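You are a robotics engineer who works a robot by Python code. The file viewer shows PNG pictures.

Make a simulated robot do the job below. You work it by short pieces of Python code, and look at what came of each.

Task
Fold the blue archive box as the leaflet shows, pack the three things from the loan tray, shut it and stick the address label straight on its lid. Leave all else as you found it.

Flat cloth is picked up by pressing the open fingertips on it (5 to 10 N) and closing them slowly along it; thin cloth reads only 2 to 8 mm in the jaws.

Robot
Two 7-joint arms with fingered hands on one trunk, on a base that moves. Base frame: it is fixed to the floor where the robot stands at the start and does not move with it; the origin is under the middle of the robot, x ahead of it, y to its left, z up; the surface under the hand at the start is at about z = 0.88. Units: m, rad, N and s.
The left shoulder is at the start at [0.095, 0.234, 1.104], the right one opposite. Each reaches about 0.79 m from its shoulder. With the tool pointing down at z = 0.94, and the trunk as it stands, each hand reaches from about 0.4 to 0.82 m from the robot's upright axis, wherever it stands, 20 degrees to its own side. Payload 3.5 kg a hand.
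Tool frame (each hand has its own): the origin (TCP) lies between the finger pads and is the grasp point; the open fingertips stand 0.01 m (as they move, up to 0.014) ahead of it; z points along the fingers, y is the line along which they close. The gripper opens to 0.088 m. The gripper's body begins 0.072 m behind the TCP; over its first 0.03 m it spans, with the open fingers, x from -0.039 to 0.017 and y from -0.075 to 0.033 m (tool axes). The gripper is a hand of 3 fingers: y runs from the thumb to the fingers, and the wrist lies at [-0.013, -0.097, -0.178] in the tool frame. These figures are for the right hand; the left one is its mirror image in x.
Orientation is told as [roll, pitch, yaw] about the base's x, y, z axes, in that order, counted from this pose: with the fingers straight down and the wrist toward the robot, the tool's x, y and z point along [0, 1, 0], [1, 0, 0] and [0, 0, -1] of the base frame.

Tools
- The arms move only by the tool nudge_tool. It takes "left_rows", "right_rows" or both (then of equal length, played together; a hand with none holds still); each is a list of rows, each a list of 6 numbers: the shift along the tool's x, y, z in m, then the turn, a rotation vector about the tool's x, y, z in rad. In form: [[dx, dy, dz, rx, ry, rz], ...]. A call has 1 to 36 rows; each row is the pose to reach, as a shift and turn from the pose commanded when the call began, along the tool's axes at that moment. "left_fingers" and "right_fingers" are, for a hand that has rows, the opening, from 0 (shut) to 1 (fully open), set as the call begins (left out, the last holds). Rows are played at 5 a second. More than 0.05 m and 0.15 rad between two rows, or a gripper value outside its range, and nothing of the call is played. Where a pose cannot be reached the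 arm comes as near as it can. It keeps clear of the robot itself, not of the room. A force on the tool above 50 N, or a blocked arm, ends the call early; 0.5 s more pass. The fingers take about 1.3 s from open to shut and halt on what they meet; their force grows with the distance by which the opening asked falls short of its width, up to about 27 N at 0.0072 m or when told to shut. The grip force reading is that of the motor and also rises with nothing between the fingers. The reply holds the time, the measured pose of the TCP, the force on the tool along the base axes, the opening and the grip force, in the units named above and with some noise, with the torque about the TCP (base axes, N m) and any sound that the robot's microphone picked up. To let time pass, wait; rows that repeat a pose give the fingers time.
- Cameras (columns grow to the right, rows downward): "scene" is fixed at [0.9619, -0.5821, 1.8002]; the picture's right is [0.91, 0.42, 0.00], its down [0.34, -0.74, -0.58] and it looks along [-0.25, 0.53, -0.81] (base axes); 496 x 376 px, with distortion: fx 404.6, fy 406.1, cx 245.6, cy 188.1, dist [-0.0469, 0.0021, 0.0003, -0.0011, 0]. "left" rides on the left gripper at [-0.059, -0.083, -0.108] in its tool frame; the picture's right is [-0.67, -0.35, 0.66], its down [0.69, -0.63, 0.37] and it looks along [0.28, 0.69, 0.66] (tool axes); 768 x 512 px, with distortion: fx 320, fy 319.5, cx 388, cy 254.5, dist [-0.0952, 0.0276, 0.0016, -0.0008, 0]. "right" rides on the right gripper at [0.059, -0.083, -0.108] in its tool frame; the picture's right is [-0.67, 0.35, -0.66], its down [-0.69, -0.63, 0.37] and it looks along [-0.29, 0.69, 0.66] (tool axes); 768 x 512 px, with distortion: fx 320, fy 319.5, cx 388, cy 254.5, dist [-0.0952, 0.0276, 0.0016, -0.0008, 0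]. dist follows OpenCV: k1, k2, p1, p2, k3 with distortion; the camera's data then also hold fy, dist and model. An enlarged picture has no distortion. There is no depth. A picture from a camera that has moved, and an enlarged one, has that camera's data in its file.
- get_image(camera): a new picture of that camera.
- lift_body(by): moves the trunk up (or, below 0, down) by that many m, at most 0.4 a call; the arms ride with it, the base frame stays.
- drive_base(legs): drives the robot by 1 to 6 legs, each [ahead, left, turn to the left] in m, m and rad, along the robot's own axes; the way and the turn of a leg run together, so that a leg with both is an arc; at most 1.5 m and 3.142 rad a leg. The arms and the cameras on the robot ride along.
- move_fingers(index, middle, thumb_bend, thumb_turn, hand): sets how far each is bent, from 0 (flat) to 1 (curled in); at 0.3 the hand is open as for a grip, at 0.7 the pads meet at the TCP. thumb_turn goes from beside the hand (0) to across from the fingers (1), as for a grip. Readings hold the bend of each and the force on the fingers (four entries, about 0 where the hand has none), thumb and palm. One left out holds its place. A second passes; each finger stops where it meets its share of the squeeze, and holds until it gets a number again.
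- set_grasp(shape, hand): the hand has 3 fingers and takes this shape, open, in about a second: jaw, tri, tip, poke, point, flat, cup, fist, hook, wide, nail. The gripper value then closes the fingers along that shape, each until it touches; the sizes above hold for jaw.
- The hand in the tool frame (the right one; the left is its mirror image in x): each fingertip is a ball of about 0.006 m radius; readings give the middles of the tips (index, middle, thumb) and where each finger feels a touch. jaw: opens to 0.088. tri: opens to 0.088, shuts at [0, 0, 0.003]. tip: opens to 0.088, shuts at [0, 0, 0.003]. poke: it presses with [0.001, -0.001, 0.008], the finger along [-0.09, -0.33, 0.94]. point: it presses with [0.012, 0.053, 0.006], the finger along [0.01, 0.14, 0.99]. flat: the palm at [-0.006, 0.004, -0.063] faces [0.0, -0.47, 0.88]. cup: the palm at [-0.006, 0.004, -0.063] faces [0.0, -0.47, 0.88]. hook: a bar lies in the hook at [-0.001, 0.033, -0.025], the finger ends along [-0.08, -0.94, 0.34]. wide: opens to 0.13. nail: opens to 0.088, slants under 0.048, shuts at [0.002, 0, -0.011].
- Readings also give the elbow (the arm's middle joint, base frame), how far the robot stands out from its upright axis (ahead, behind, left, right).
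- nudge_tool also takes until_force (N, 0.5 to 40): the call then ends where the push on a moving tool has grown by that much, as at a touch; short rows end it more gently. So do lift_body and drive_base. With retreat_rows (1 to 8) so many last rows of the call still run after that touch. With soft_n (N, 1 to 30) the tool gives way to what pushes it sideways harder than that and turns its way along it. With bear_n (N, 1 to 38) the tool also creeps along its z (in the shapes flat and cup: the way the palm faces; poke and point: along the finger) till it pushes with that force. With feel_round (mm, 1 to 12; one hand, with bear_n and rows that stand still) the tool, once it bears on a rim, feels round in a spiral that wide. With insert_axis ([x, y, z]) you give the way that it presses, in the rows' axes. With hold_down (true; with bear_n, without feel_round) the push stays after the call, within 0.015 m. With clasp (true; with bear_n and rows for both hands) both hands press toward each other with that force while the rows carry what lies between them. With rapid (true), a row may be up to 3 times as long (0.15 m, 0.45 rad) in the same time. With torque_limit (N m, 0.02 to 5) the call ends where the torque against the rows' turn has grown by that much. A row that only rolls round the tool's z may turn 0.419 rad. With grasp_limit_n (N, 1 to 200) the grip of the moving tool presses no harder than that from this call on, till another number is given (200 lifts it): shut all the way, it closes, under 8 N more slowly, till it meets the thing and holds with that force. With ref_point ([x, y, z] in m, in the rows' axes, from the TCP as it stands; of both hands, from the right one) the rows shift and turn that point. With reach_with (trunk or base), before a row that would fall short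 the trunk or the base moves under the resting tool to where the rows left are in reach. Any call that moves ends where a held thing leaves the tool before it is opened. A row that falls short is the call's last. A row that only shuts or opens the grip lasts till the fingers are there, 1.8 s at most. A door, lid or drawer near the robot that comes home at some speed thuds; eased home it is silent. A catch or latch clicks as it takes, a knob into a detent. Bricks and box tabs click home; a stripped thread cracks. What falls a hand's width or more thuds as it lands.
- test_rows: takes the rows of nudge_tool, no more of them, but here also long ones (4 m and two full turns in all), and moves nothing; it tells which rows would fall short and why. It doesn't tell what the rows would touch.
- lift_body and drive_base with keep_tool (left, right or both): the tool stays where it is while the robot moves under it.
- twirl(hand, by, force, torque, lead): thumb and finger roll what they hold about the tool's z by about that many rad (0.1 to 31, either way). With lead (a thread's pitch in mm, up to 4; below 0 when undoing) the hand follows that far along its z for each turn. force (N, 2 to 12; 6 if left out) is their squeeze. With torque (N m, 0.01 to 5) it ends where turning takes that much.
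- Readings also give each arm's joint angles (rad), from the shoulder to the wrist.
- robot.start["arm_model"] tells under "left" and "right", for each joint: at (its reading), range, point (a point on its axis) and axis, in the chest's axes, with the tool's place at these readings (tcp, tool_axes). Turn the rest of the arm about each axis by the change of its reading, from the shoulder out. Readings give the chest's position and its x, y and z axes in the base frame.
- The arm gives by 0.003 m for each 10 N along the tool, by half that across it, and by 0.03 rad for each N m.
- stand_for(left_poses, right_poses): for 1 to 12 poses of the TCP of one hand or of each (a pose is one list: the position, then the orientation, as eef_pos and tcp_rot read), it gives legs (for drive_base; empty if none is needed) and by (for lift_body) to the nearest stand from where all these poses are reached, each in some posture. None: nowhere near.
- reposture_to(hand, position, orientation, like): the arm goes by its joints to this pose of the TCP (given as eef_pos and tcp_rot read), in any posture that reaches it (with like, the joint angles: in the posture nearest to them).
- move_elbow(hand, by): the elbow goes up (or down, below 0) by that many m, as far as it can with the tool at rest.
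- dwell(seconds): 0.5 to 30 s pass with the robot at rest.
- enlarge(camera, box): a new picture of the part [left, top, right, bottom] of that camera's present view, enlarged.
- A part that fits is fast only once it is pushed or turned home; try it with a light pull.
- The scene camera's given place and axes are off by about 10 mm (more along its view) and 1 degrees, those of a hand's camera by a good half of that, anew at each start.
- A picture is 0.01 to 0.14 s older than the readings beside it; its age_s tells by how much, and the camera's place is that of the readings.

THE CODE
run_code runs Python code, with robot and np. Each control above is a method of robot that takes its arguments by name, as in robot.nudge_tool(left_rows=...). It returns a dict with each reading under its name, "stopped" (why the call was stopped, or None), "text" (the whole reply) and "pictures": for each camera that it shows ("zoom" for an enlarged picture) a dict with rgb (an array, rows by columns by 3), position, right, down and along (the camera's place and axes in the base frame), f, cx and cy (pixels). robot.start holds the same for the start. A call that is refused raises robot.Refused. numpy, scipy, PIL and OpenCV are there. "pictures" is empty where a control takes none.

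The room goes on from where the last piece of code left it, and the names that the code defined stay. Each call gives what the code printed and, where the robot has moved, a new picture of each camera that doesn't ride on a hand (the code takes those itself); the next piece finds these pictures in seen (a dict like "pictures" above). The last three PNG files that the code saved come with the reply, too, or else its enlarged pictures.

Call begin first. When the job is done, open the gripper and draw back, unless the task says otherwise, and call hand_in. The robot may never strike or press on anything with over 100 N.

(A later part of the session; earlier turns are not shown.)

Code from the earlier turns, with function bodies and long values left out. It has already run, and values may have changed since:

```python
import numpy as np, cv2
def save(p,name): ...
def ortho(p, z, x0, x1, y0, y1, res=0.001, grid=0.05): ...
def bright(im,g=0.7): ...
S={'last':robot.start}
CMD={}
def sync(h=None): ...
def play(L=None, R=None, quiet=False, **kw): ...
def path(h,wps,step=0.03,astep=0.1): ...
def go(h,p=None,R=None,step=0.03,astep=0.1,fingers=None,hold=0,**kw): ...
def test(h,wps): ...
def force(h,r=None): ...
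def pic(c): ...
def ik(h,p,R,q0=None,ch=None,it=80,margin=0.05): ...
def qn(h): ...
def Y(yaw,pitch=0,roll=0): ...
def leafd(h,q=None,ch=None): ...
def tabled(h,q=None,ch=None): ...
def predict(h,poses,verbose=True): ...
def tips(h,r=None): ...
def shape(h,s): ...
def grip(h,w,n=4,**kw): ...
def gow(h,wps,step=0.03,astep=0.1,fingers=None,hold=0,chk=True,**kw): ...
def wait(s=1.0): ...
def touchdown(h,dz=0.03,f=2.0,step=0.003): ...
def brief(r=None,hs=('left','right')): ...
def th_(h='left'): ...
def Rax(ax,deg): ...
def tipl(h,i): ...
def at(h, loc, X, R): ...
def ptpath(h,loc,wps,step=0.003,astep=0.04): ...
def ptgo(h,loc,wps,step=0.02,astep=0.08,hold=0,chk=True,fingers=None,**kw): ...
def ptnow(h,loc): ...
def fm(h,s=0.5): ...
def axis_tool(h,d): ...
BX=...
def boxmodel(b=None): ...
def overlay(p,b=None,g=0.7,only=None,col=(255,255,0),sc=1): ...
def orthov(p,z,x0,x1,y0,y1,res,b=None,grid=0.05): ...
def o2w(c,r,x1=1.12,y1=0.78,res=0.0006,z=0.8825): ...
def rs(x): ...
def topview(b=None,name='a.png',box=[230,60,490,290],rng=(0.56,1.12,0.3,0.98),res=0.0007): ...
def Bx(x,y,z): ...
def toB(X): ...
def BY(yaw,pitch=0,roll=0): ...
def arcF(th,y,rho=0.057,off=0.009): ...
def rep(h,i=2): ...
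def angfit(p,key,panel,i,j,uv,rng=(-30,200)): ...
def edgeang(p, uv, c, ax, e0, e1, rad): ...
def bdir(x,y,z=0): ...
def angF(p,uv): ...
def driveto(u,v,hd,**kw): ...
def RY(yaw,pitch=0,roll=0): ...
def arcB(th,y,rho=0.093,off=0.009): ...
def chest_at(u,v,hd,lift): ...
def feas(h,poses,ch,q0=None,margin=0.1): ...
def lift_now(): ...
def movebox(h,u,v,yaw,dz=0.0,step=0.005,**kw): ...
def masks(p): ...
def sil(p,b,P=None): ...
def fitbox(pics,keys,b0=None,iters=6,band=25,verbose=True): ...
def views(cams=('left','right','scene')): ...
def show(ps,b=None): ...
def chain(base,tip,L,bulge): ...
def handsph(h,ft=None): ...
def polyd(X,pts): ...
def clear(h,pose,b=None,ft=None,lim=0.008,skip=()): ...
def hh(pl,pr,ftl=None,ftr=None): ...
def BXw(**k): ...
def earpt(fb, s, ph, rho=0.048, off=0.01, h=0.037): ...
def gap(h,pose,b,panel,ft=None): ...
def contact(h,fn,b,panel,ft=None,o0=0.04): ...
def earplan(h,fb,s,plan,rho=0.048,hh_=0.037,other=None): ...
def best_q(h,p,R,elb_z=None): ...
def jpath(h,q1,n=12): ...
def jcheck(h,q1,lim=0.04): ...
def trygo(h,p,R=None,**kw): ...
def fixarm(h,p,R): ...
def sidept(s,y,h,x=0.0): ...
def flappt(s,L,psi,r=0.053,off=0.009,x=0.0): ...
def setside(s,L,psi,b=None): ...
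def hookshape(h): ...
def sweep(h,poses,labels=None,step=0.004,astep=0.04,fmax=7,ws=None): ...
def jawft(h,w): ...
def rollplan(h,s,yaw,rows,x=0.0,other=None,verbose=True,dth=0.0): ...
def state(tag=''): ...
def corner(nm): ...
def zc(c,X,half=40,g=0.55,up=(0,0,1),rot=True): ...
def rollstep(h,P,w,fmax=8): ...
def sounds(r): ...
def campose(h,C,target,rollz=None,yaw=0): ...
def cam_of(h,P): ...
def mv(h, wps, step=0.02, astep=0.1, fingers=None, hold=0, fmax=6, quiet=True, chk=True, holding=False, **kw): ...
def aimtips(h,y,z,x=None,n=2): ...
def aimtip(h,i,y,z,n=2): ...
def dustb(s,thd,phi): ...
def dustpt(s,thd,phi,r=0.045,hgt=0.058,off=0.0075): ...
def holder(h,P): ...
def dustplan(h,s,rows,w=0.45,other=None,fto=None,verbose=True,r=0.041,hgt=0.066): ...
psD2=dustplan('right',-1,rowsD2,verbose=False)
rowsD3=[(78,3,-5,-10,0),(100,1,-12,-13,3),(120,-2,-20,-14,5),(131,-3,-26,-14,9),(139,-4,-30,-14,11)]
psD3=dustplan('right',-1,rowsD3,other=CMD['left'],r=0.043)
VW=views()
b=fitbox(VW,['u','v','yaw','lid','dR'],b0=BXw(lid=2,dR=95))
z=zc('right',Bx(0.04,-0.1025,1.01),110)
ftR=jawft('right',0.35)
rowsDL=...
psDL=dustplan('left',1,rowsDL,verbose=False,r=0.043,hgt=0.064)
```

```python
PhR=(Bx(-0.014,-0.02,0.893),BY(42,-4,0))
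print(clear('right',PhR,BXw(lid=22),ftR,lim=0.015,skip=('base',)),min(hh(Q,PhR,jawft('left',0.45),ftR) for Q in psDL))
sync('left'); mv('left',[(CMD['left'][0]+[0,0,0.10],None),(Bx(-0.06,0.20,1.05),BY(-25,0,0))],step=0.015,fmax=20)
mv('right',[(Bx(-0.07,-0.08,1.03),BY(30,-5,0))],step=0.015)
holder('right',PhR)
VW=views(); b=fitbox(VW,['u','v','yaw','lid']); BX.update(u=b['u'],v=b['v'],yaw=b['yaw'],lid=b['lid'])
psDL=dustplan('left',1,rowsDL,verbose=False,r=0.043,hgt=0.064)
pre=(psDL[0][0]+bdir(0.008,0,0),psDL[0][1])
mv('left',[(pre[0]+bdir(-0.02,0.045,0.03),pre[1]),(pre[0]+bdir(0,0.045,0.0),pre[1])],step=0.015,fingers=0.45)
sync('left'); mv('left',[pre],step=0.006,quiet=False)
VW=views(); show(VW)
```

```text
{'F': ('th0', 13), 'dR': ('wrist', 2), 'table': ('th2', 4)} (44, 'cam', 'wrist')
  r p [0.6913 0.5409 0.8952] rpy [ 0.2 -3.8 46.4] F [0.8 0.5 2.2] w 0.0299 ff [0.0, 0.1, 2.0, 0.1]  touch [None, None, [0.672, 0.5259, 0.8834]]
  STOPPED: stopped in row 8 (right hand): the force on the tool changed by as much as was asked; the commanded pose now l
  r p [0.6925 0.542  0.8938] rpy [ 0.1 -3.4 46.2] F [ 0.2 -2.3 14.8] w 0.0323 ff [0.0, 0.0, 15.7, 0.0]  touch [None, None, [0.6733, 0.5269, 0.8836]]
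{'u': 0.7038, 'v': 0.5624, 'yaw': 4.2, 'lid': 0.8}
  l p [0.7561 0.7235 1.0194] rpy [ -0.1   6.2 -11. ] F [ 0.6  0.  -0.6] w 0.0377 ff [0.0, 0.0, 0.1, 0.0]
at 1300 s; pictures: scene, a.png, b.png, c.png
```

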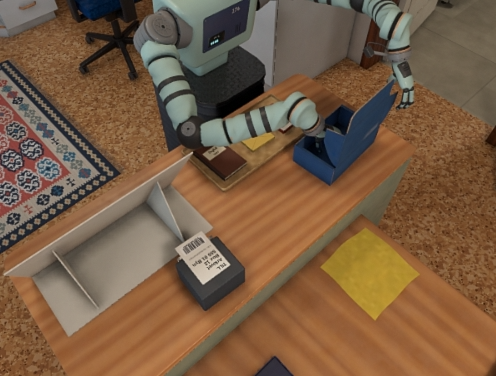

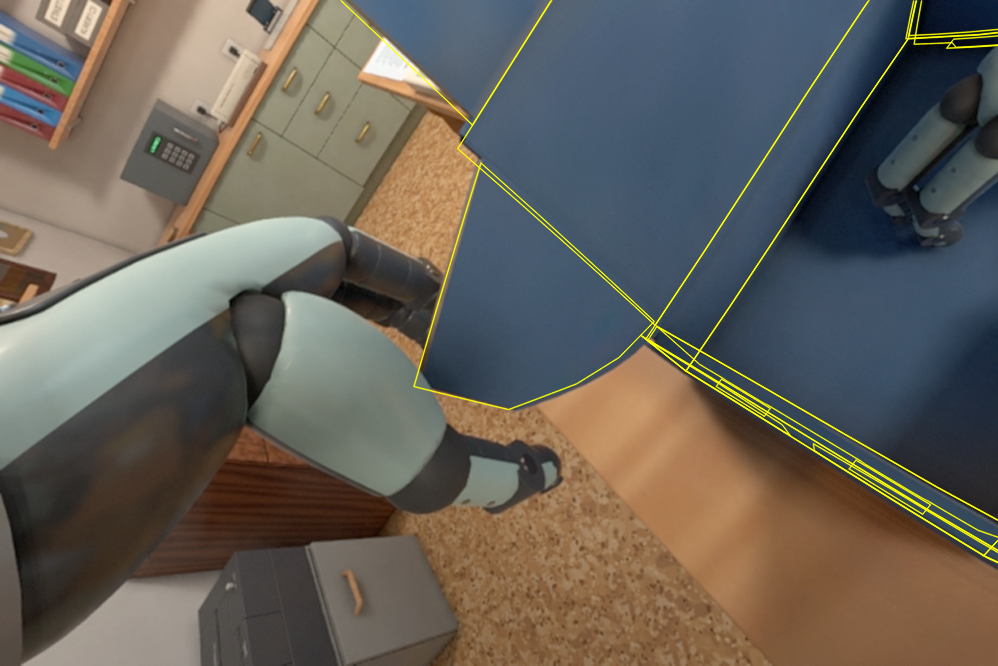

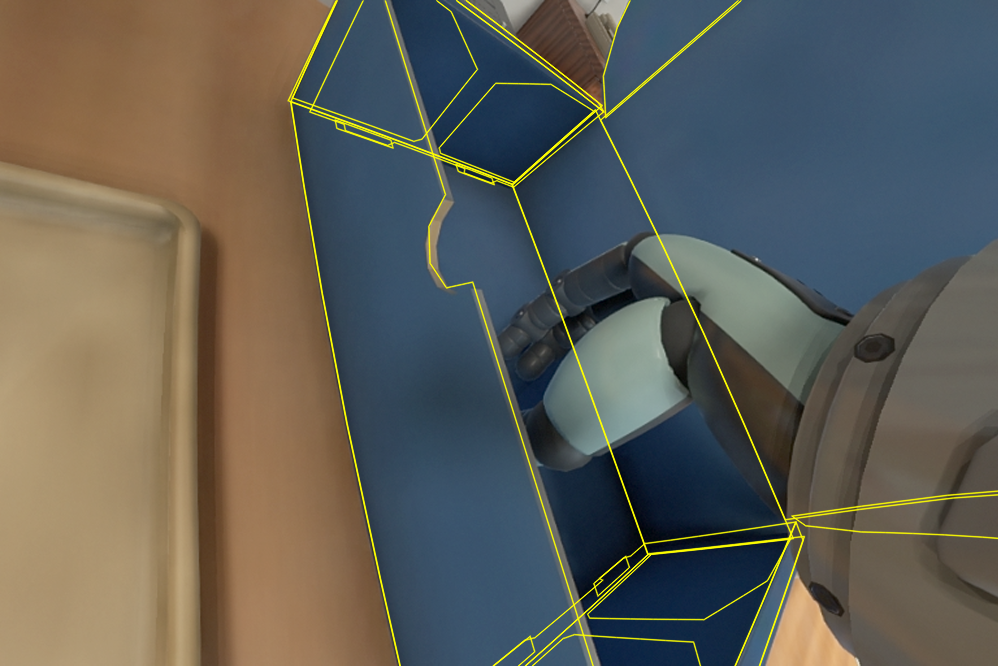

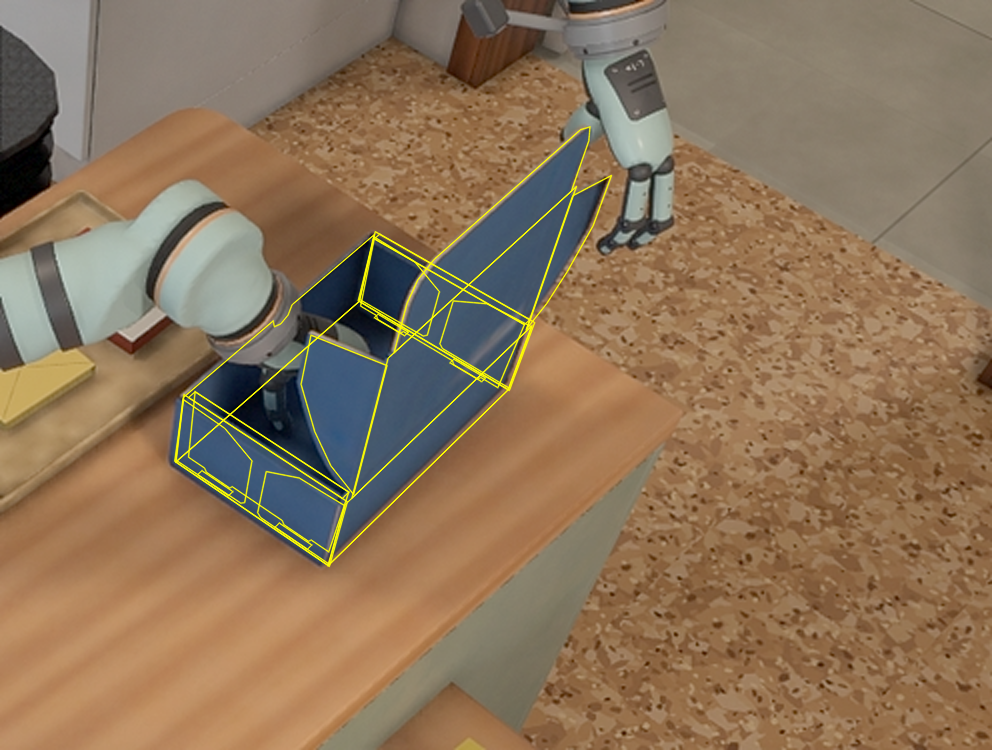

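```python
sync('right'); lt=tipl('right',2)
ptgo('right',lt,[(None,BY(42,0.5,0))],astep=0.02,chk=False,quiet=True)
play(R=[CMD['right']]*8,bear_n=20,hold_down=True)
sweep('left',psDL[:6],labels=[r_[:2] for r_ in rowsDL[:6]],fmax=6)
VW=views(); b=fitbox(VW,['u','v','yaw','lid','dL'],b0=BXw(lid=5,dL=78)); show(VW,b)
```

```text
r p [0.6924 0.5431 0.8931] rpy [ 0.2 -0.3 46.4] F [-0.3  0.4 18.9] w 0.0303 ff [9.8, 2.4, 7.1, 0.0]  touch [[0.7012, 0.5642, 0.8837], [0.7109, 0.5531, 0.8833], [0.6719, 0.5263, 0.8834]]
(0, 0) tcp [0.0549 0.1565 1.0198] F [0.6 0.2 0.1] ff [0.0, 0.0, 0.0, 0.0] w 0.0377 []
(12, 10) tcp [0.0353 0.1573 1.0199] F [ 1.9 -0.1 -0.2] ff [1.3, 0.0, 0.0, 0.1] w 0.0399 []
(25, 17) tcp [0.0166 0.1548 1.0141] F [1.8 0.3 1.7] ff [2.0, 0.0, 0.0, 0.0] w 0.0394 []
(40, 19) tcp [0.0042 0.1503 1.0066] F [2.4 1.1 1.6] ff [2.3, 0.0, 0.0, 0.0] w 0.0401 []
(60, 12) tcp [-7.0000e-04  1.3910e-01  1.0079e+00] F [1.6 1.3 0.8] ff [2.0, 0.0, 0.0, 0.0] w 0.039 []
(80, 5) tcp [-0.0041  0.1234  1.0094] F [ 1.6  3.  -0.6] ff [2.5, 0.1, 0.0, 0.0] w 0.0401 []
{'u': 0.7044, 'v': 0.5616, 'yaw': 4.1, 'lid': 10.2, 'dL': 75.9}
at 1313 s; pictures: scene, a.png, b.png, c.png
```

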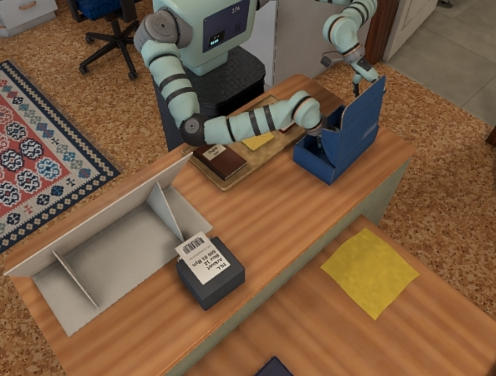

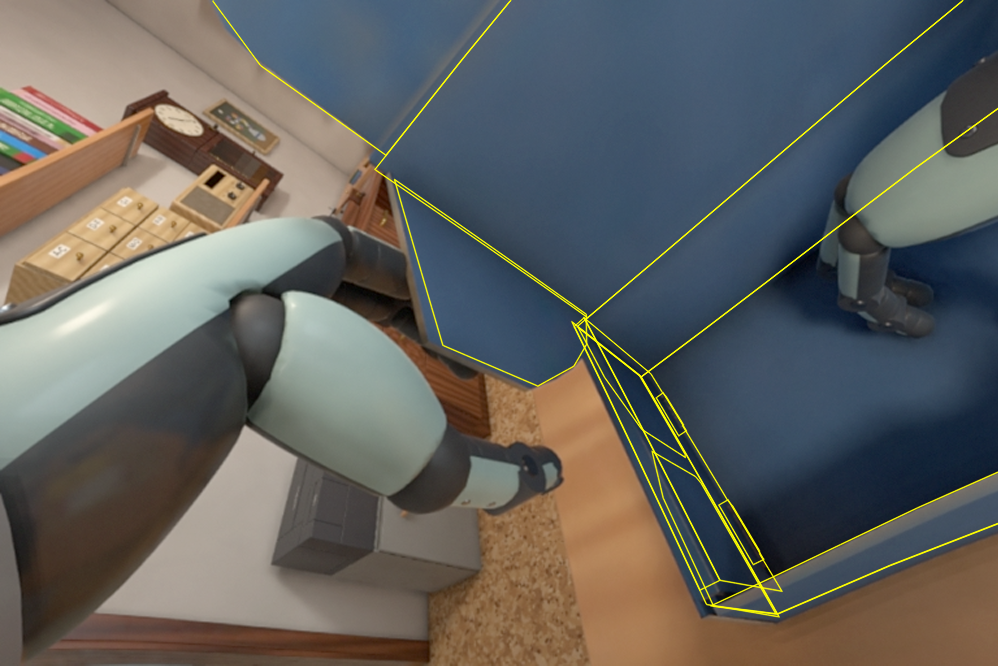

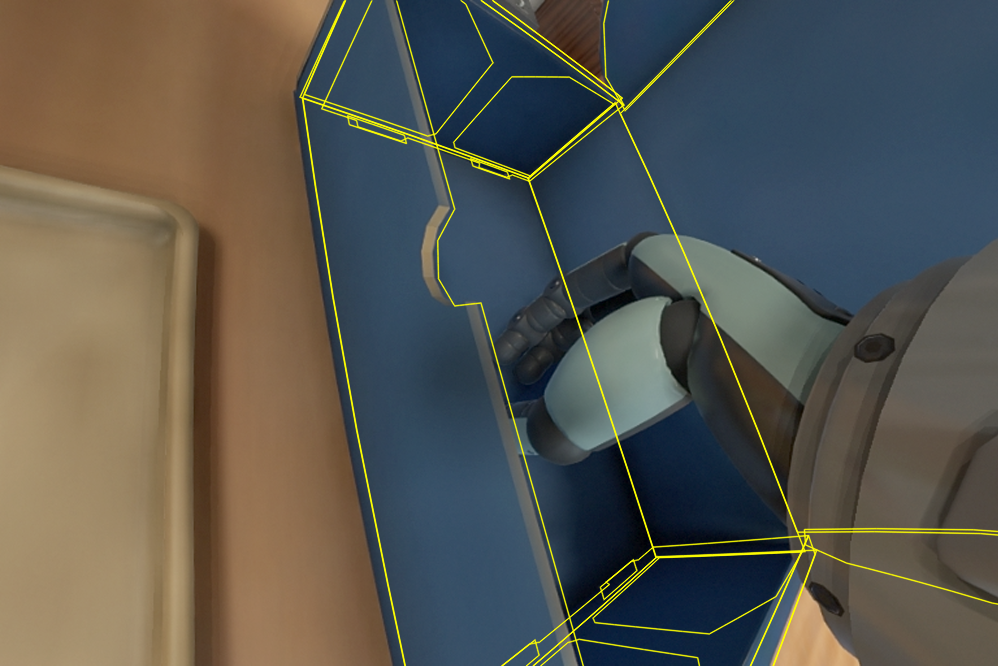

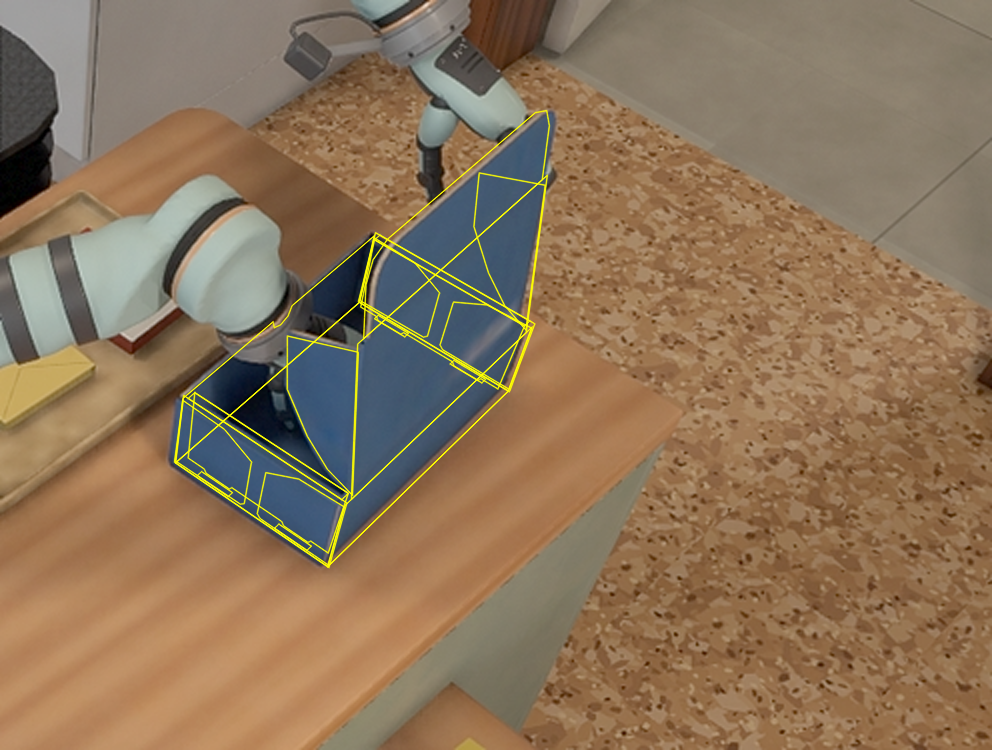

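```python
sweep('left',psDL[6:],labels=[r_[:2] for r_ in rowsDL[6:]],fmax=6)
mv('left',[psDL[7],psDL[6],psDL[5]],step=0.006)
mv('left',[(CMD['left'][0]+bdir(-0.02,0.03,0.0),None)],step=0.01)
Pv=at('left',[-0.059,-0.083,-0.108],Bx(-0.13,0.1025,1.12),BY(0,-10,0)); print(hh(Pv,CMD['right']))
mv('left',[Pv],step=0.015)
VW=views(); b=fitbox(VW,['u','v','yaw','lid','dL','dR'],b0=BXw(lid=2,dL=95)); show(VW,b)
z=zc('left',Bx(0.04,0.1025,1.01),110); save(overlay(z,dict(b,dL=90),g=0.6,only=['lid','dL','L','L1']),'a.png')
```

```text
(100, 0) tcp [-0.0034  0.1051  1.0107] F [0.5 3.3 0.2] ff [2.5, 0.0, 0.0, 0.1] w 0.0397 []
(120, -2) tcp [0.0013 0.0861 1.014 ] F [-0.1  3.6  0.1] ff [2.6, 0.0, 0.0, 0.1] w 0.0398 []
(131, -3) tcp [0.0059 0.077  1.012 ] F [-1.2  3.5 -0.1] ff [2.9, 0.1, 0.1, 0.0] w 0.0398 []
(137, -4) tcp [0.0095 0.0712 1.0125] F [-1.1  2.5  0.5] ff [2.9, 0.0, 0.1, 0.0] w 0.0397 []
(146, 'cam', 'cam')
{'u': 0.704, 'v': 0.5615, 'yaw': 3.9, 'lid': 2, 'dL': 94.3, 'dR': 109.0}
at 1324 s; pictures: scene, b.png, c.png, a.png
```

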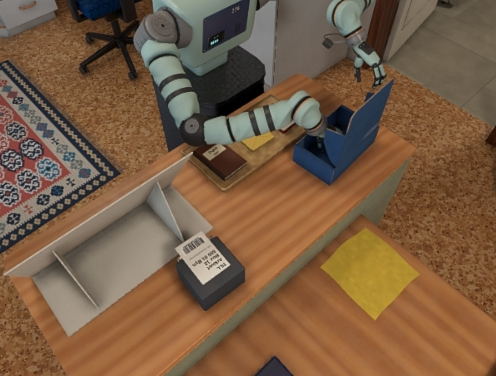

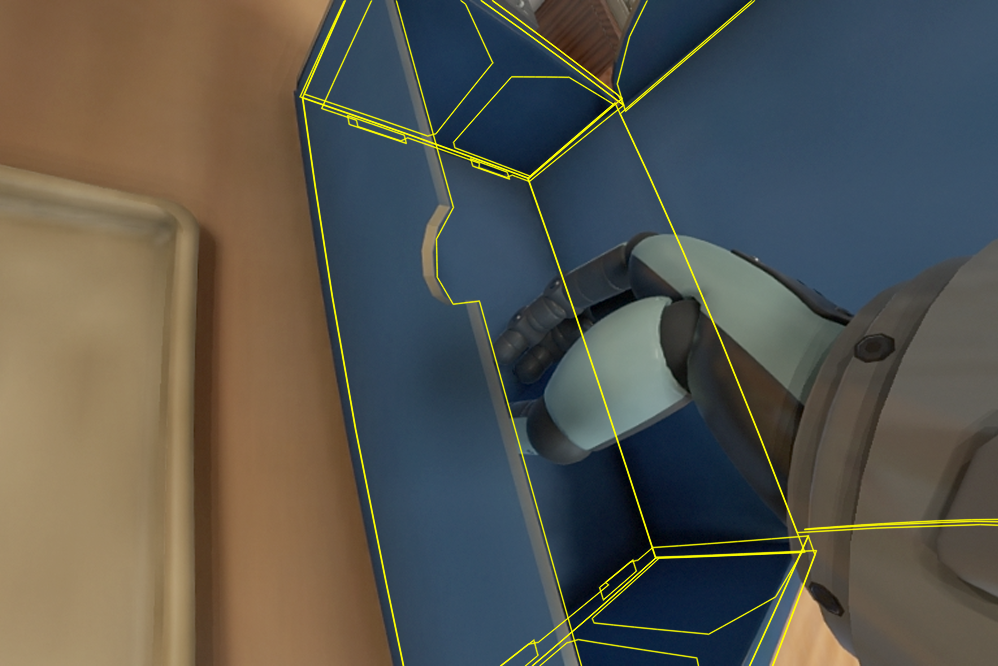

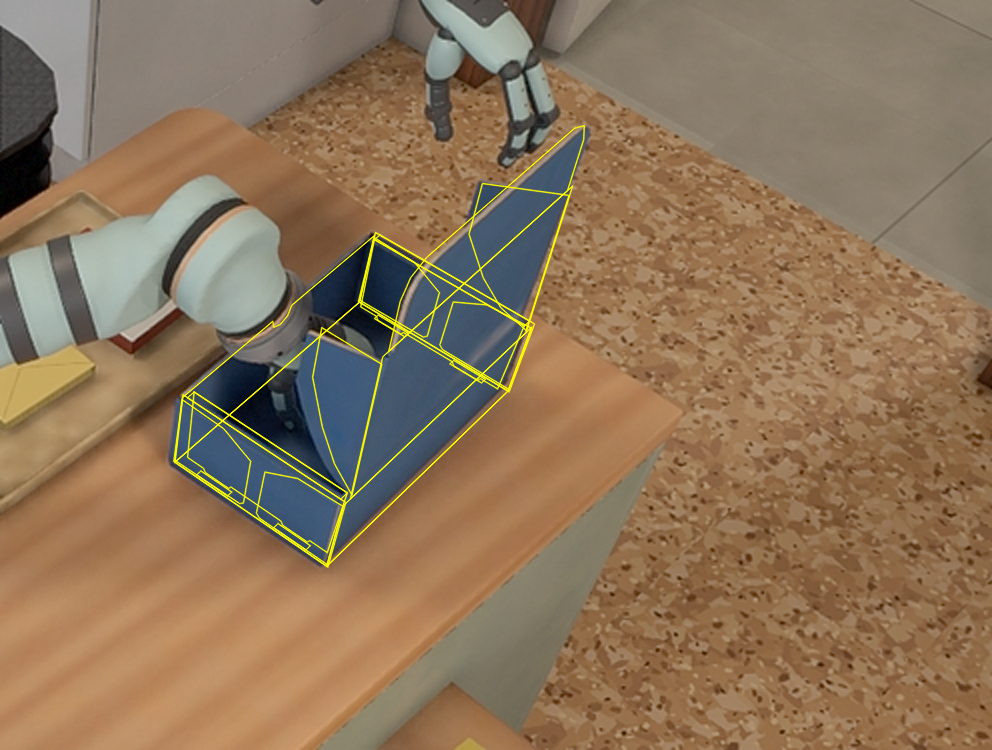

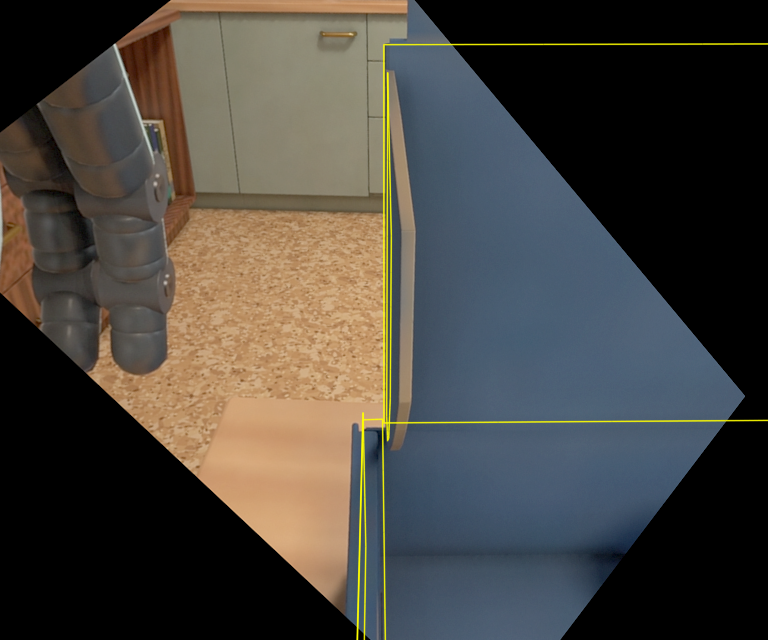

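```python
BX.update(u=b['u'],v=b['v'],yaw=b['yaw'],lid=2,dL=94,dR=97)
sync('right'); mv('right',[(CMD['right'][0]+[-0.003,0,0.10],None),(Bx(-0.13,-0.06,1.06),BY(30,0,0))],step=0.015,fmax=25)
mv('right',[([0.47,0.42,1.06],Y(10,15,0))],step=0.02)
mv('left',[([0.55,0.70,1.08],Y(-70,10,0)),([0.50,0.62,1.05],Y(-85,15,0))],step=0.02)
print(hh(CMD['left'],CMD['right']))
I1=pic('right'); I2=pic('left')
save(bright(ortho(I1,0.90,0.38,0.62,0.19,0.62,res=0.0004),0.8),'a.png'); save(bright(ortho(I2,0.90,0.38,0.62,0.19,0.62,res=0.0004),0.8),'b.png')
```

```text
(123, 'mid0', 'idx0')
at 1336 s; pictures: scene, a.png, b.png
```

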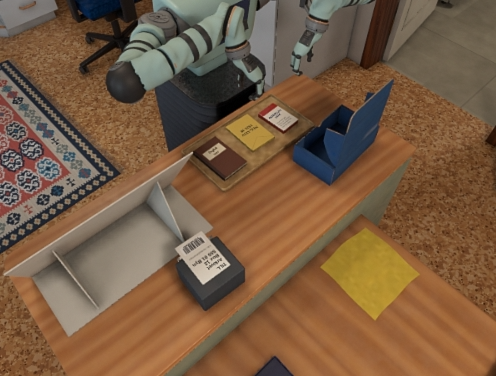

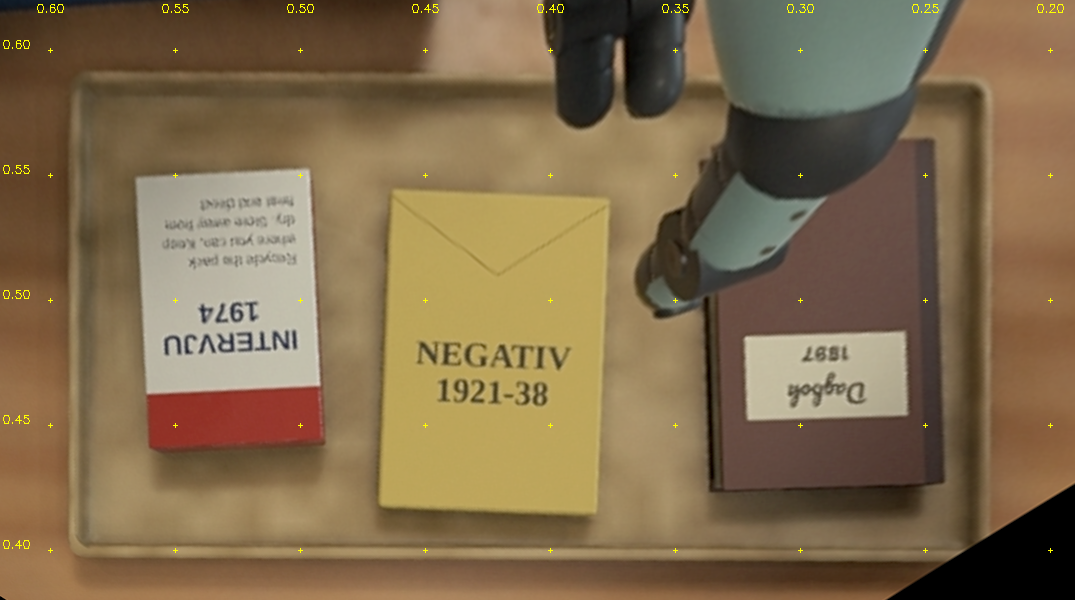

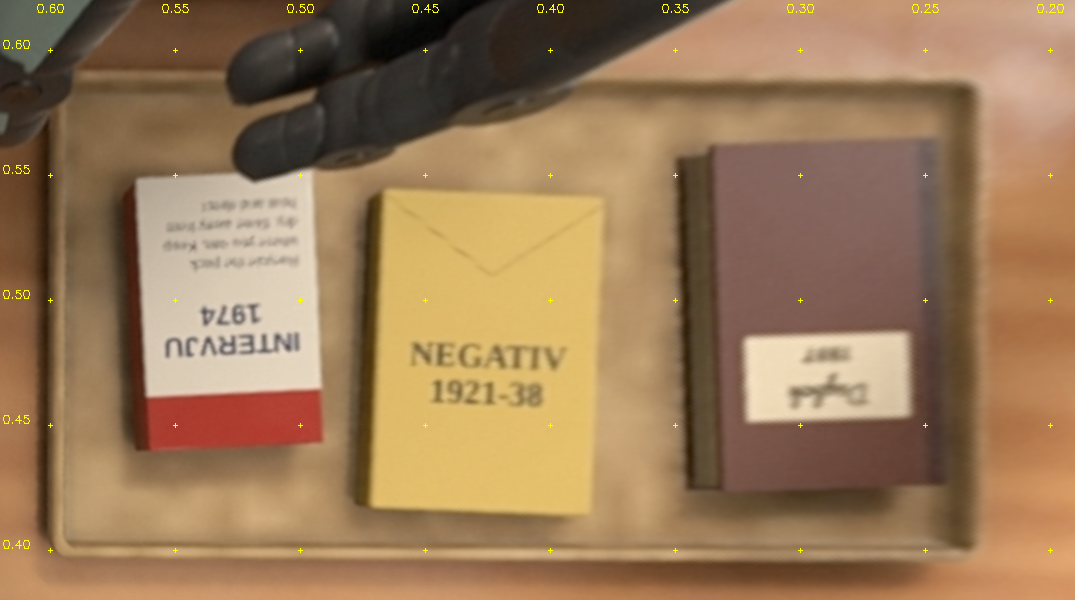

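```python
IT={'book':dict(c=(0.494,0.289),yaw=1.6,w=0.089,top=0.900),'env':dict(c=(0.479,0.422),yaw=-2.4,w=0.087,top=0.8975),'cas':dict(c=(0.496,0.528),yaw=2.7,w=0.070,top=0.900)}
for n,it in IT.items():
    for h,yw in (('left',-90),('right',90)):
        P=(np.r_[it['c'],0.893],Y(yw+it['yaw'],0,0))
        q,e=ik(h,P[0],P[1],np.array([1.335,0.611,-0.883,1.487,1.963,-1.215,-0.225]))
        print(n,h,round(e,4),np.round(q,2),leafd(h,q),tabled(h,q),test(h,[(P[0]+[0,0,0.12],P[1]),P])[:90].replace('\n',' '))
for h in ('left','right'):
    P=(Bx(0,0,0.893),BY(0,0,0)); print(h,test(h,[(P[0]+[-0.1,0,0.12],P[1]),P])[:22],predict(h,[P],verbose=False),clear(h,P,None,jawft(h,1.0),lim=0.012,skip=('base',)))
print(qn('left'),qn('right'))
```

```text
book left 0.0002 [ 1.59 -0.04 -1.2   1.19  1.63 -1.13  0.26] (0.096, 'fing') (0.053, 'hand') left hand would fall short: row 1, 2 (row 1: the arm would meet the other arm; short by 0.
book right 0.0 [ 0.66  1.5  -0.61  2.04  2.39 -1.28 -0.73] (0.04, 'fore2') (0.053, 'hand') every row is in reach right fingertips at the last pose, as now bent (base frame): [[0.569
env left 0.0 [ 1.43  0.39 -1.2   1.77  1.63 -1.19  0.33] (0.229, 'fing') (0.053, 'hand') every row is in reach left fingertips at the last pose, as now bent (base frame): [[0.588,
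env right 0.0003 [ 0.94  1.23 -0.85  2.24  1.95 -1.18 -0.12] (0.09, 'fore') (0.053, 'hand') every row is in reach right fingertips at the last pose, as now bent (base frame): [[0.606
cas left 0.0002 [ 1.29  0.71 -1.12  2.01  1.66 -1.21  0.31] (0.335, 'fing') (0.053, 'hand') every row is in reach left fingertips at the last pose, as now bent (base frame): [[0.645,
cas right 0.0 [ 1.17  0.88 -1.01  2.08  1.84 -1.25  0.05] (0.066, 'fore') (0.053, 'hand') every row is in reach right fingertips at the last pose, as now bent (base frame): [[0.66,
left every row is in reach
 (0.35, np.float64(0.00023566847690740668)) {'F': ('th1', 10), 'B': ('mid1', 4), 'table': ('idx2', 4)}
right every row is in reach
 (0.117, np.float64(5.961975719339561e-05)) {'F': ('th1', 10), 'B': ('mid1', 4), 'table': ('idx2', 4)}
[ 1.59   0.92  -0.883  2.046  2.325 -1.787  0.578] [ 1.681  1.248 -0.951  2.388  2.267 -1.97   2.005]
at 1336 s; pictures: scene
```

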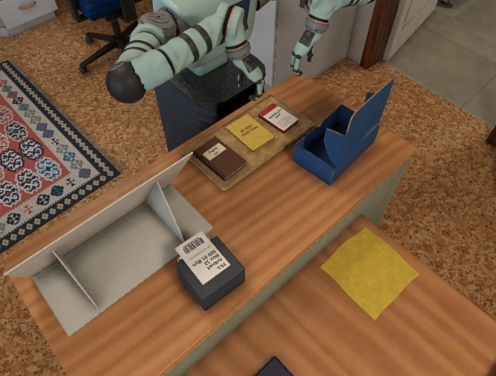

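```python
for p,R in (([0.36,0.20,1.12],Y(30,0,0)),([0.40,0.16,1.15],Y(30,-10,0)),([0.34,0.18,1.02],Y(20,0,0)),([0.36,0.14,1.05],Y(10,0,0))):
    print(p,test('right',[(np.array(p),R)])[:120].replace('\n',' ')); predict('right',path('right',[(p,R)]))
```

```text
[0.36, 0.2, 1.12] right hand would fall short: row 1 (row 1: joint 4 at its end (1 is at the shoulder); short by 0.158 m and 0.262 rad; an
  pred right leaf (0.156, 'fore') table (0.132, 'fore') err 0.0006 q [-0.11  1.31  1.3   2.36  2.86 -2.26  1.05]
[0.4, 0.16, 1.15] every row is in reach right fingertips at the last pose, as now bent (base frame): [[0.453, 0.006, 1.145], [0.455, -0.00
  pred right leaf (0.154, 'fing') table (0.231, 'hand') err 0.0003 q [ 1.96  2.57 -1.33  2.22  2.73 -1.42  0.04]
[0.34, 0.18, 1.02] right hand would fall short: row 1 (row 1: joint 4 at its end (1 is at the shoulder); short by 0.227 m and 0.262 rad; th
  pred right leaf (0.106, 'fore') table (0.132, 'fore') err 0.0269 q [-1.15  1.08  1.49  2.51  2.28 -1.27  0.24]
[0.36, 0.14, 1.05] right hand would fall short: row 1 (row 1: joint 4 at its end (1 is at the shoulder); short by 0.235 m and 0.209 rad; an
  pred right leaf (0.128, 'fing') table (0.142, 'fore') err 0.013 q [-0.98  1.12  1.52  2.43  2.26 -1.49  0.54]
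at 1336 s; pictures: scene
```

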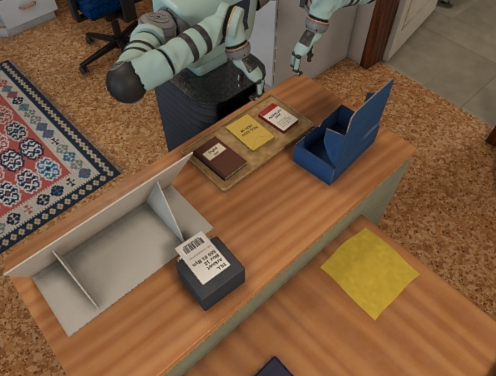

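```python
mv('left',[([0.56,0.80,1.10],Y(-60,0,0))],step=0.025)
mv('right',[([0.50,0.38,1.04],Y(60,0,0))],step=0.02)
shape('right','wide'); wait(1.5); WT={}
for w in (0.85,0.78,0.70,0.62):
    grip('right',w,n=5,quiet=True); WT[w]=np.array(S['last']['right_fingertips']); print(w,S['last']['right_width'],WT[w].tolist())
for rl in (0,-8,8):
    P=(np.r_[IT['book']['c'],0.893],Y(91.6,0,rl)); print(rl,end=' '); predict('right',path('right',[(P[0]+[0,0,0.1],P[1]),P]))
```

```text
0.85 0.1096 [[0.0045, 0.0614, -0.0057], [-0.0093, 0.0611, -0.0034], [-0.0004, -0.0611, -0.0057]]
0.78 0.1025 [[0.0047, 0.0565, -0.002], [-0.0091, 0.056, -0.0001], [-0.0004, -0.0557, -0.0024]]
0.7 0.0921 [[0.0055, 0.0504, 0.001], [-0.0096, 0.0505, 0.0024], [0.0, -0.0517, 0.0008]]
0.62 0.0798 [[0.0049, 0.0452, 0.0031], [-0.0088, 0.0454, 0.0037], [-0.0005, -0.0456, 0.002]]
0   pred right leaf (0.043, 'fore2') table (0.055, 'hand') err 0.0 q [ 0.4   1.12 -0.1   2.04  2.32 -1.81 -0.36]
-8   pred right leaf (0.06, 'fore2') table (0.039, 'fore') err 0.0 q [ 0.3   1.07  0.01  2.13  2.21 -1.76 -0.43]
8   pred right leaf (0.028, 'fore2') table (0.053, 'hand') err 0.0 q [ 0.5   1.15 -0.22  1.95  2.44 -1.87 -0.29]
at 1350 s; pictures: scene
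```

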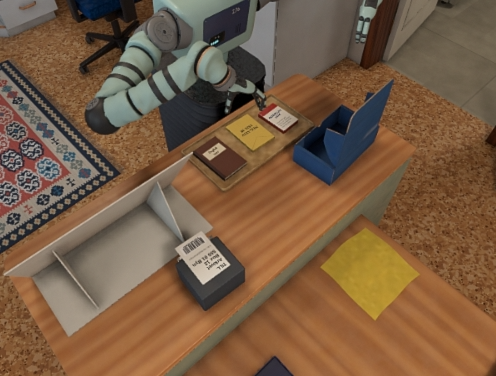

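```python
it=IT['book']; Rg=Y(90+it['yaw'],0,-3)
Pg=(np.r_[it['c'],0.8945],Rg)
mv('right',[(Pg[0]+[0,0.02,0.10],Rg)],step=0.02,fingers=0.81); sync('right')
mv('right',[(Pg[0]+[0,0,0.03],Rg)],step=0.01,hold=2,quiet=False); print(leafd('right'),tabled('right'),np.round(tips('right'),4))
mv('left',[([0.50,0.56,1.04],Y(-88,0,0))],step=0.025); print(hh(CMD['left'],CMD['right']))
I1=pic('right'); I2=pic('left')
save(bright(ortho(I1,0.90,0.38,0.62,0.19,0.42,res=0.0004),0.8),'a.png'); save(bright(zc('left',Pg[0],70)['rgb'],0.7),'b.png'); save(bright(I1['rgb'],0.7),'c.png')
```

```text
r p [0.4931 0.2876 0.9258] rpy [-3.1  0.1 91.6] F [-0.  -0.8 -0.2] w 0.1004 ff [0.0, 0.0, 0.1, 0.0] 
(0.061, 'fore2') (0.073, 'fore') [[0.4868 0.3447 0.9263]
 [0.4996 0.3471 0.928 ]
 [0.4943 0.2296 0.9286]]
(177, 'mid1', 'mid0')
at 1357 s; pictures: scene, a.png, b.png, c.png
```

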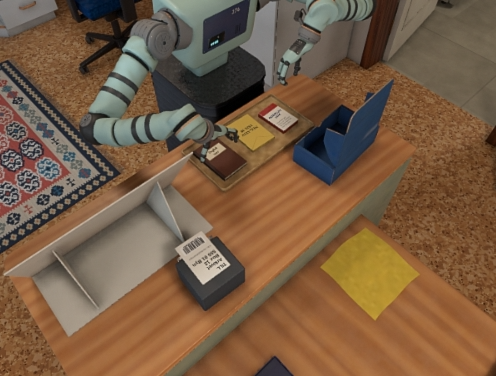

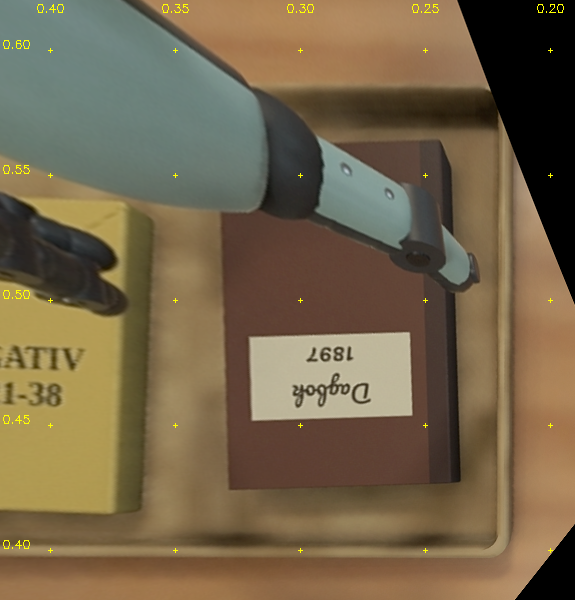

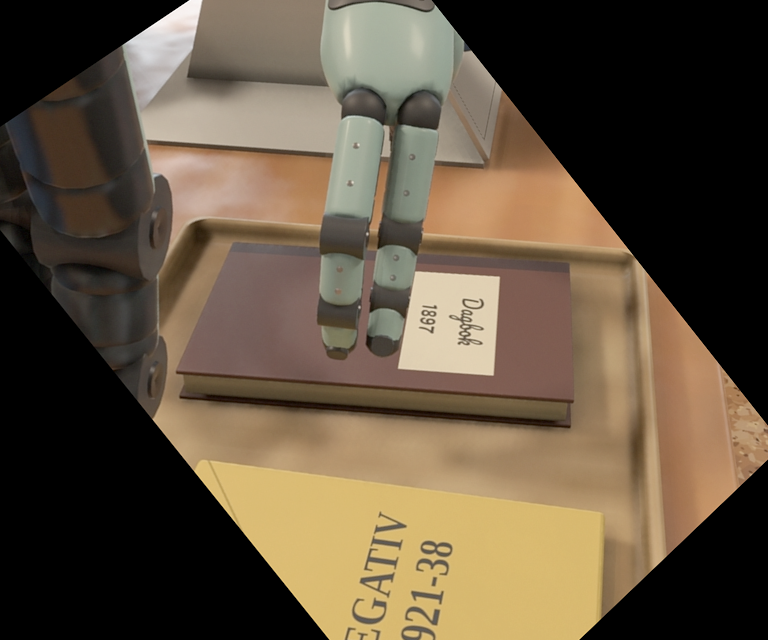

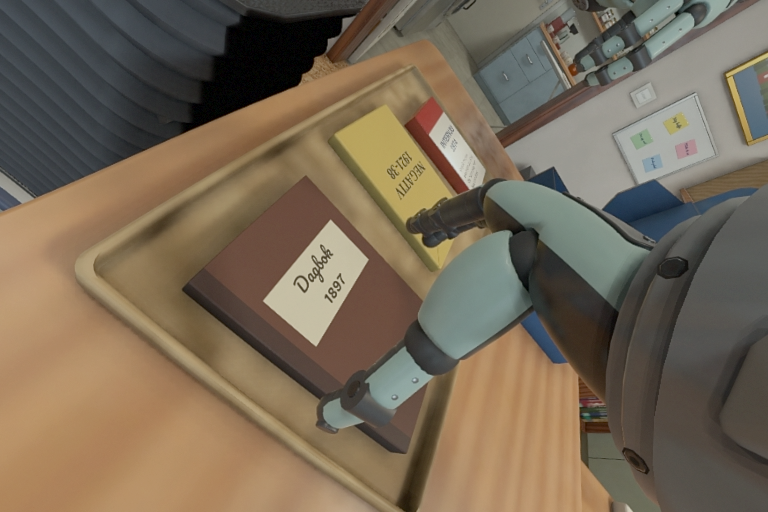

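```python
go('right',CMD['right'][0]+[0,-0.0003,-0.01],None,step=0.004,fingers=0.79,hold=3,quiet=True)
r=go('right',[0.4935,0.2885,0.8940],Rg,step=0.003,until_force=4)
print(np.round(tips('right'),4))
r=grip('right',0.0,n=6,grasp_limit_n=14)
print(np.round(tips('right'),4))
save(bright(zc('left',Pg[0],70)['rgb'],0.7),'a.png')
```

```text
r p [0.4936 0.2889 0.8939] rpy [-2.9  0.2 91.7] F [ 1.  -0.1 -0.1] w 0.1037 ff [0.1, 0.0, 0.0, 0.0] 
[[0.4874 0.3459 0.8955]
 [0.5011 0.346  0.8957]
 [0.4952 0.2322 0.8965]]
  r p [0.4944 0.2874 0.8939] rpy [-3.1  0.3 91.6] F [-0.2 -0.1  2.8] w 0.0886 ff [9.6, 4.2, 14.6, 0.0]  touch [[0.4871, 0.3327, 0.8965], [0.5024, 0.3332, 0.8912], [0.496, 0.2411, 0.8975]]
[[0.4882 0.3363 0.8915]
 [0.5025 0.3363 0.8904]
 [0.4961 0.2355 0.8933]]
at 1363 s; pictures: scene, a.png
```

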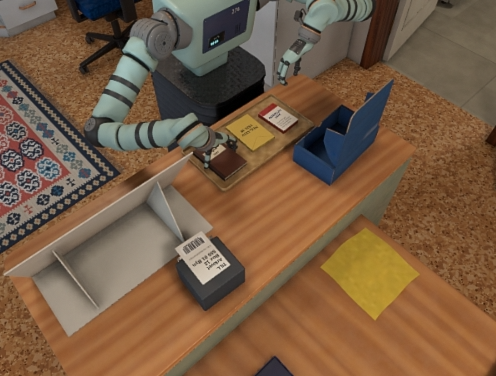

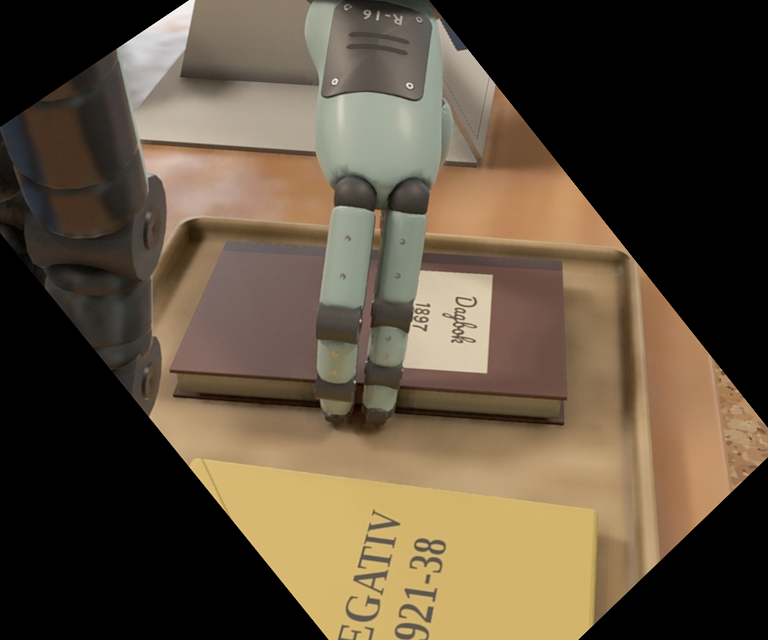

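```python
F0=force('right')
r=go('right',CMD['right'][0]+[0,0,0.012],None,step=0.003,hold=2)
r=go('right',CMD['right'][0]+[0,0,0.02],None,step=0.005,hold=3)
wait(1.0); print(S['last'].get('right_mean force'),S['last']['right_moment'])
save(bright(zc('left',Pg[0]+[0,0,0.03],70)['rgb'],0.7),'a.png'); save(bright(pic('right')['rgb'],0.7),'b.png')
```

```text
r p [0.4938 0.2881 0.9064] rpy [-3.2  0.2 91.7] F [-0.2  1.1 -2.2] w 0.0886 ff [9.6, 4.5, 13.3, 0.0]  touch [[0.4868, 0.3324, 0.9099], [0.5018, 0.3332, 0.9035], [0.4945, 0.2422, 0.9089]]
  r p [0.4943 0.2883 0.9263] rpy [-3.   0.2 91.7] F [ 1.1  0.7 -1.3] w 0.0888 ff [9.5, 4.6, 13.3, 0.0]  touch [[0.4875, 0.3331, 0.93], [0.5021, 0.3334, 0.9239], [0.4955, 0.2421, 0.9282]]
[-0.11, 0.32, -1.12] [0.0, -0.01, 0.0]
at 1366 s; pictures: scene, a.png, b.png
```

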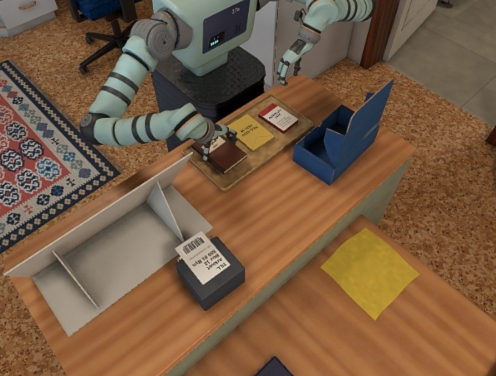

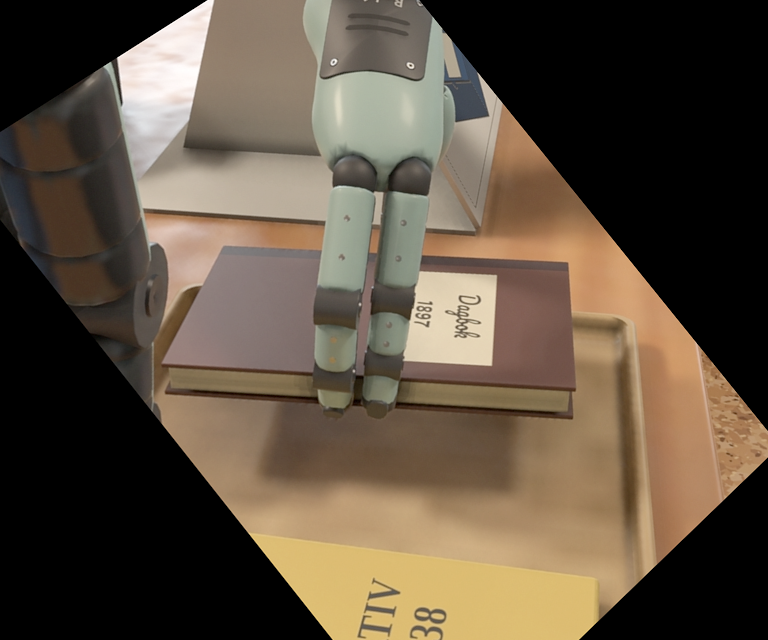

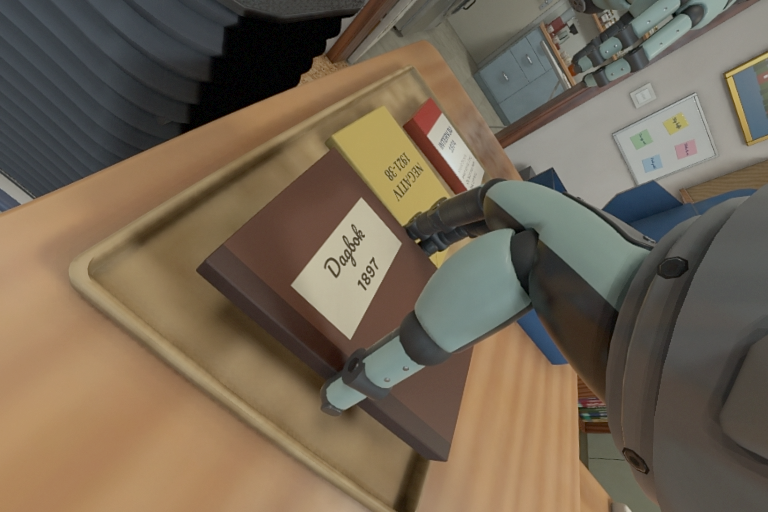

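```python
PvL=at('left',[-0.059,-0.083,-0.108],Bx(-0.005,0.30,1.12),BY(-90,-5,0)); print(np.round(toB(PvL[0]),3))
mv('left',[([0.55,0.76,1.08],Y(-80,0,0)),PvL],step=0.025)
Rpl=BY(0,0,-3)
mv('right',[(CMD['right'][0]+[0,0.01,0.06],None),([0.52,0.45,0.99],Y(50,0,-3)),(Bx(-0.12,0,0.985),Rpl),(Bx(-0.003,0,0.985),Rpl)],step=0.012,astep=0.06,holding=True,quiet=False)
VW=views(); b=fitbox(VW,['u','v','yaw','lid']); show(VW,b)
```

```text
[0.054 0.208 1.02 ]
  r p [0.4946 0.2914 0.9428] rpy [-3.   0.1 91.6] F [0.8 0.4 1. ] w 0.0332 ff [0.1, 0.0, 0.0, 0.1] 
  STOPPED: stopped in row 3 (right hand): the held thing left the tool; the commanded pose is now the measured one
Traceback (most recent call last):
  File "code187", line 4, in <module>
    mv('right',[(CMD['right'][0]+[0,0.01,0.06],None),([0.52,0.45,0.99],Y(50,0,-3)),(Bx(-0.12,0,0.985),Rpl),(Bx(-0.003,0,0.985),Rpl)],step=0.012,astep=0.06,holding=True,quiet=False)
    ~~^^^^^^^^^^^^^^^^^^^^^^^^^^^^^^^^^^^^^^^^^^^^^^^^^^^^^^^^^^^^^^^^^^^^^^^^^^^^^^^^^^^^^^^^^^^^^^^^^^^^^^^^^^^^^^^^^^^^^^^^^^^^^^^^^^^^^^^^^^^^^^^^^^^^^^^^^^^^^^^^^^^^^^^^^^^^^^
  File "code159", line 10, in mv
    if holding or 'held thing left' not in r['stopped']: raise Unsafe(r['stopped'])
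                                                         ^^^^^^^^^^^^^^^^^^^^^^^^^^
Unsafe: stopped in row 3 (right hand): the held thing left the tool; the commanded pose is now the measured one
at 1372 s; pictures: scene
```

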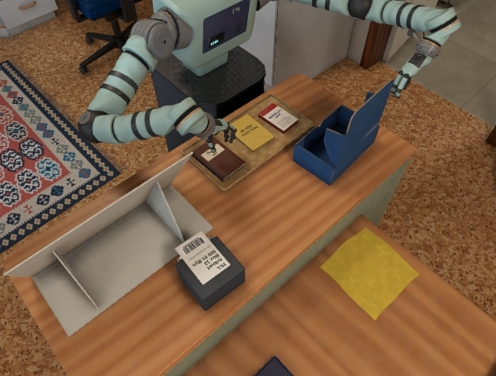

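```python
print(S['last']['text'][-400:])
sync('right'); grip('right',0.8,n=5,quiet=True)
mv('right',[([0.494,0.30,0.99],None)],step=0.015)
mv('left',[([0.55,0.76,1.08],Y(-80,0,0)),([0.50,0.56,1.04],Y(-88,0,0))],step=0.03)
I1=pic('right'); I2=pic('left')
save(bright(ortho(I1,0.90,0.38,0.62,0.19,0.62,res=0.0004),0.8),'a.png'); save(bright(zc('left',Pg[0],70)['rgb'],0.7),'b.png')
```

```text
tool's z of: [1.222, -0.873]
trunk travel left (down, up): [-0.204, 0.251]
robot x, y, heading: [0.3094, 0.4793, -0.388]
stands out: [0.697, 0.258, 0.426, 0.589]
chest position: [0.3327, 0.4671, 1.1254]
chest axes: [[0.9132, -0.3705, -0.1697], [0.3761, 0.9266, 0.0007], [0.157, -0.0645, 0.9855]]
stopped in row 3 (right hand): the held thing left the tool; the commanded pose is now the measured one
at 1381 s; pictures: scene, a.png, b.png
```

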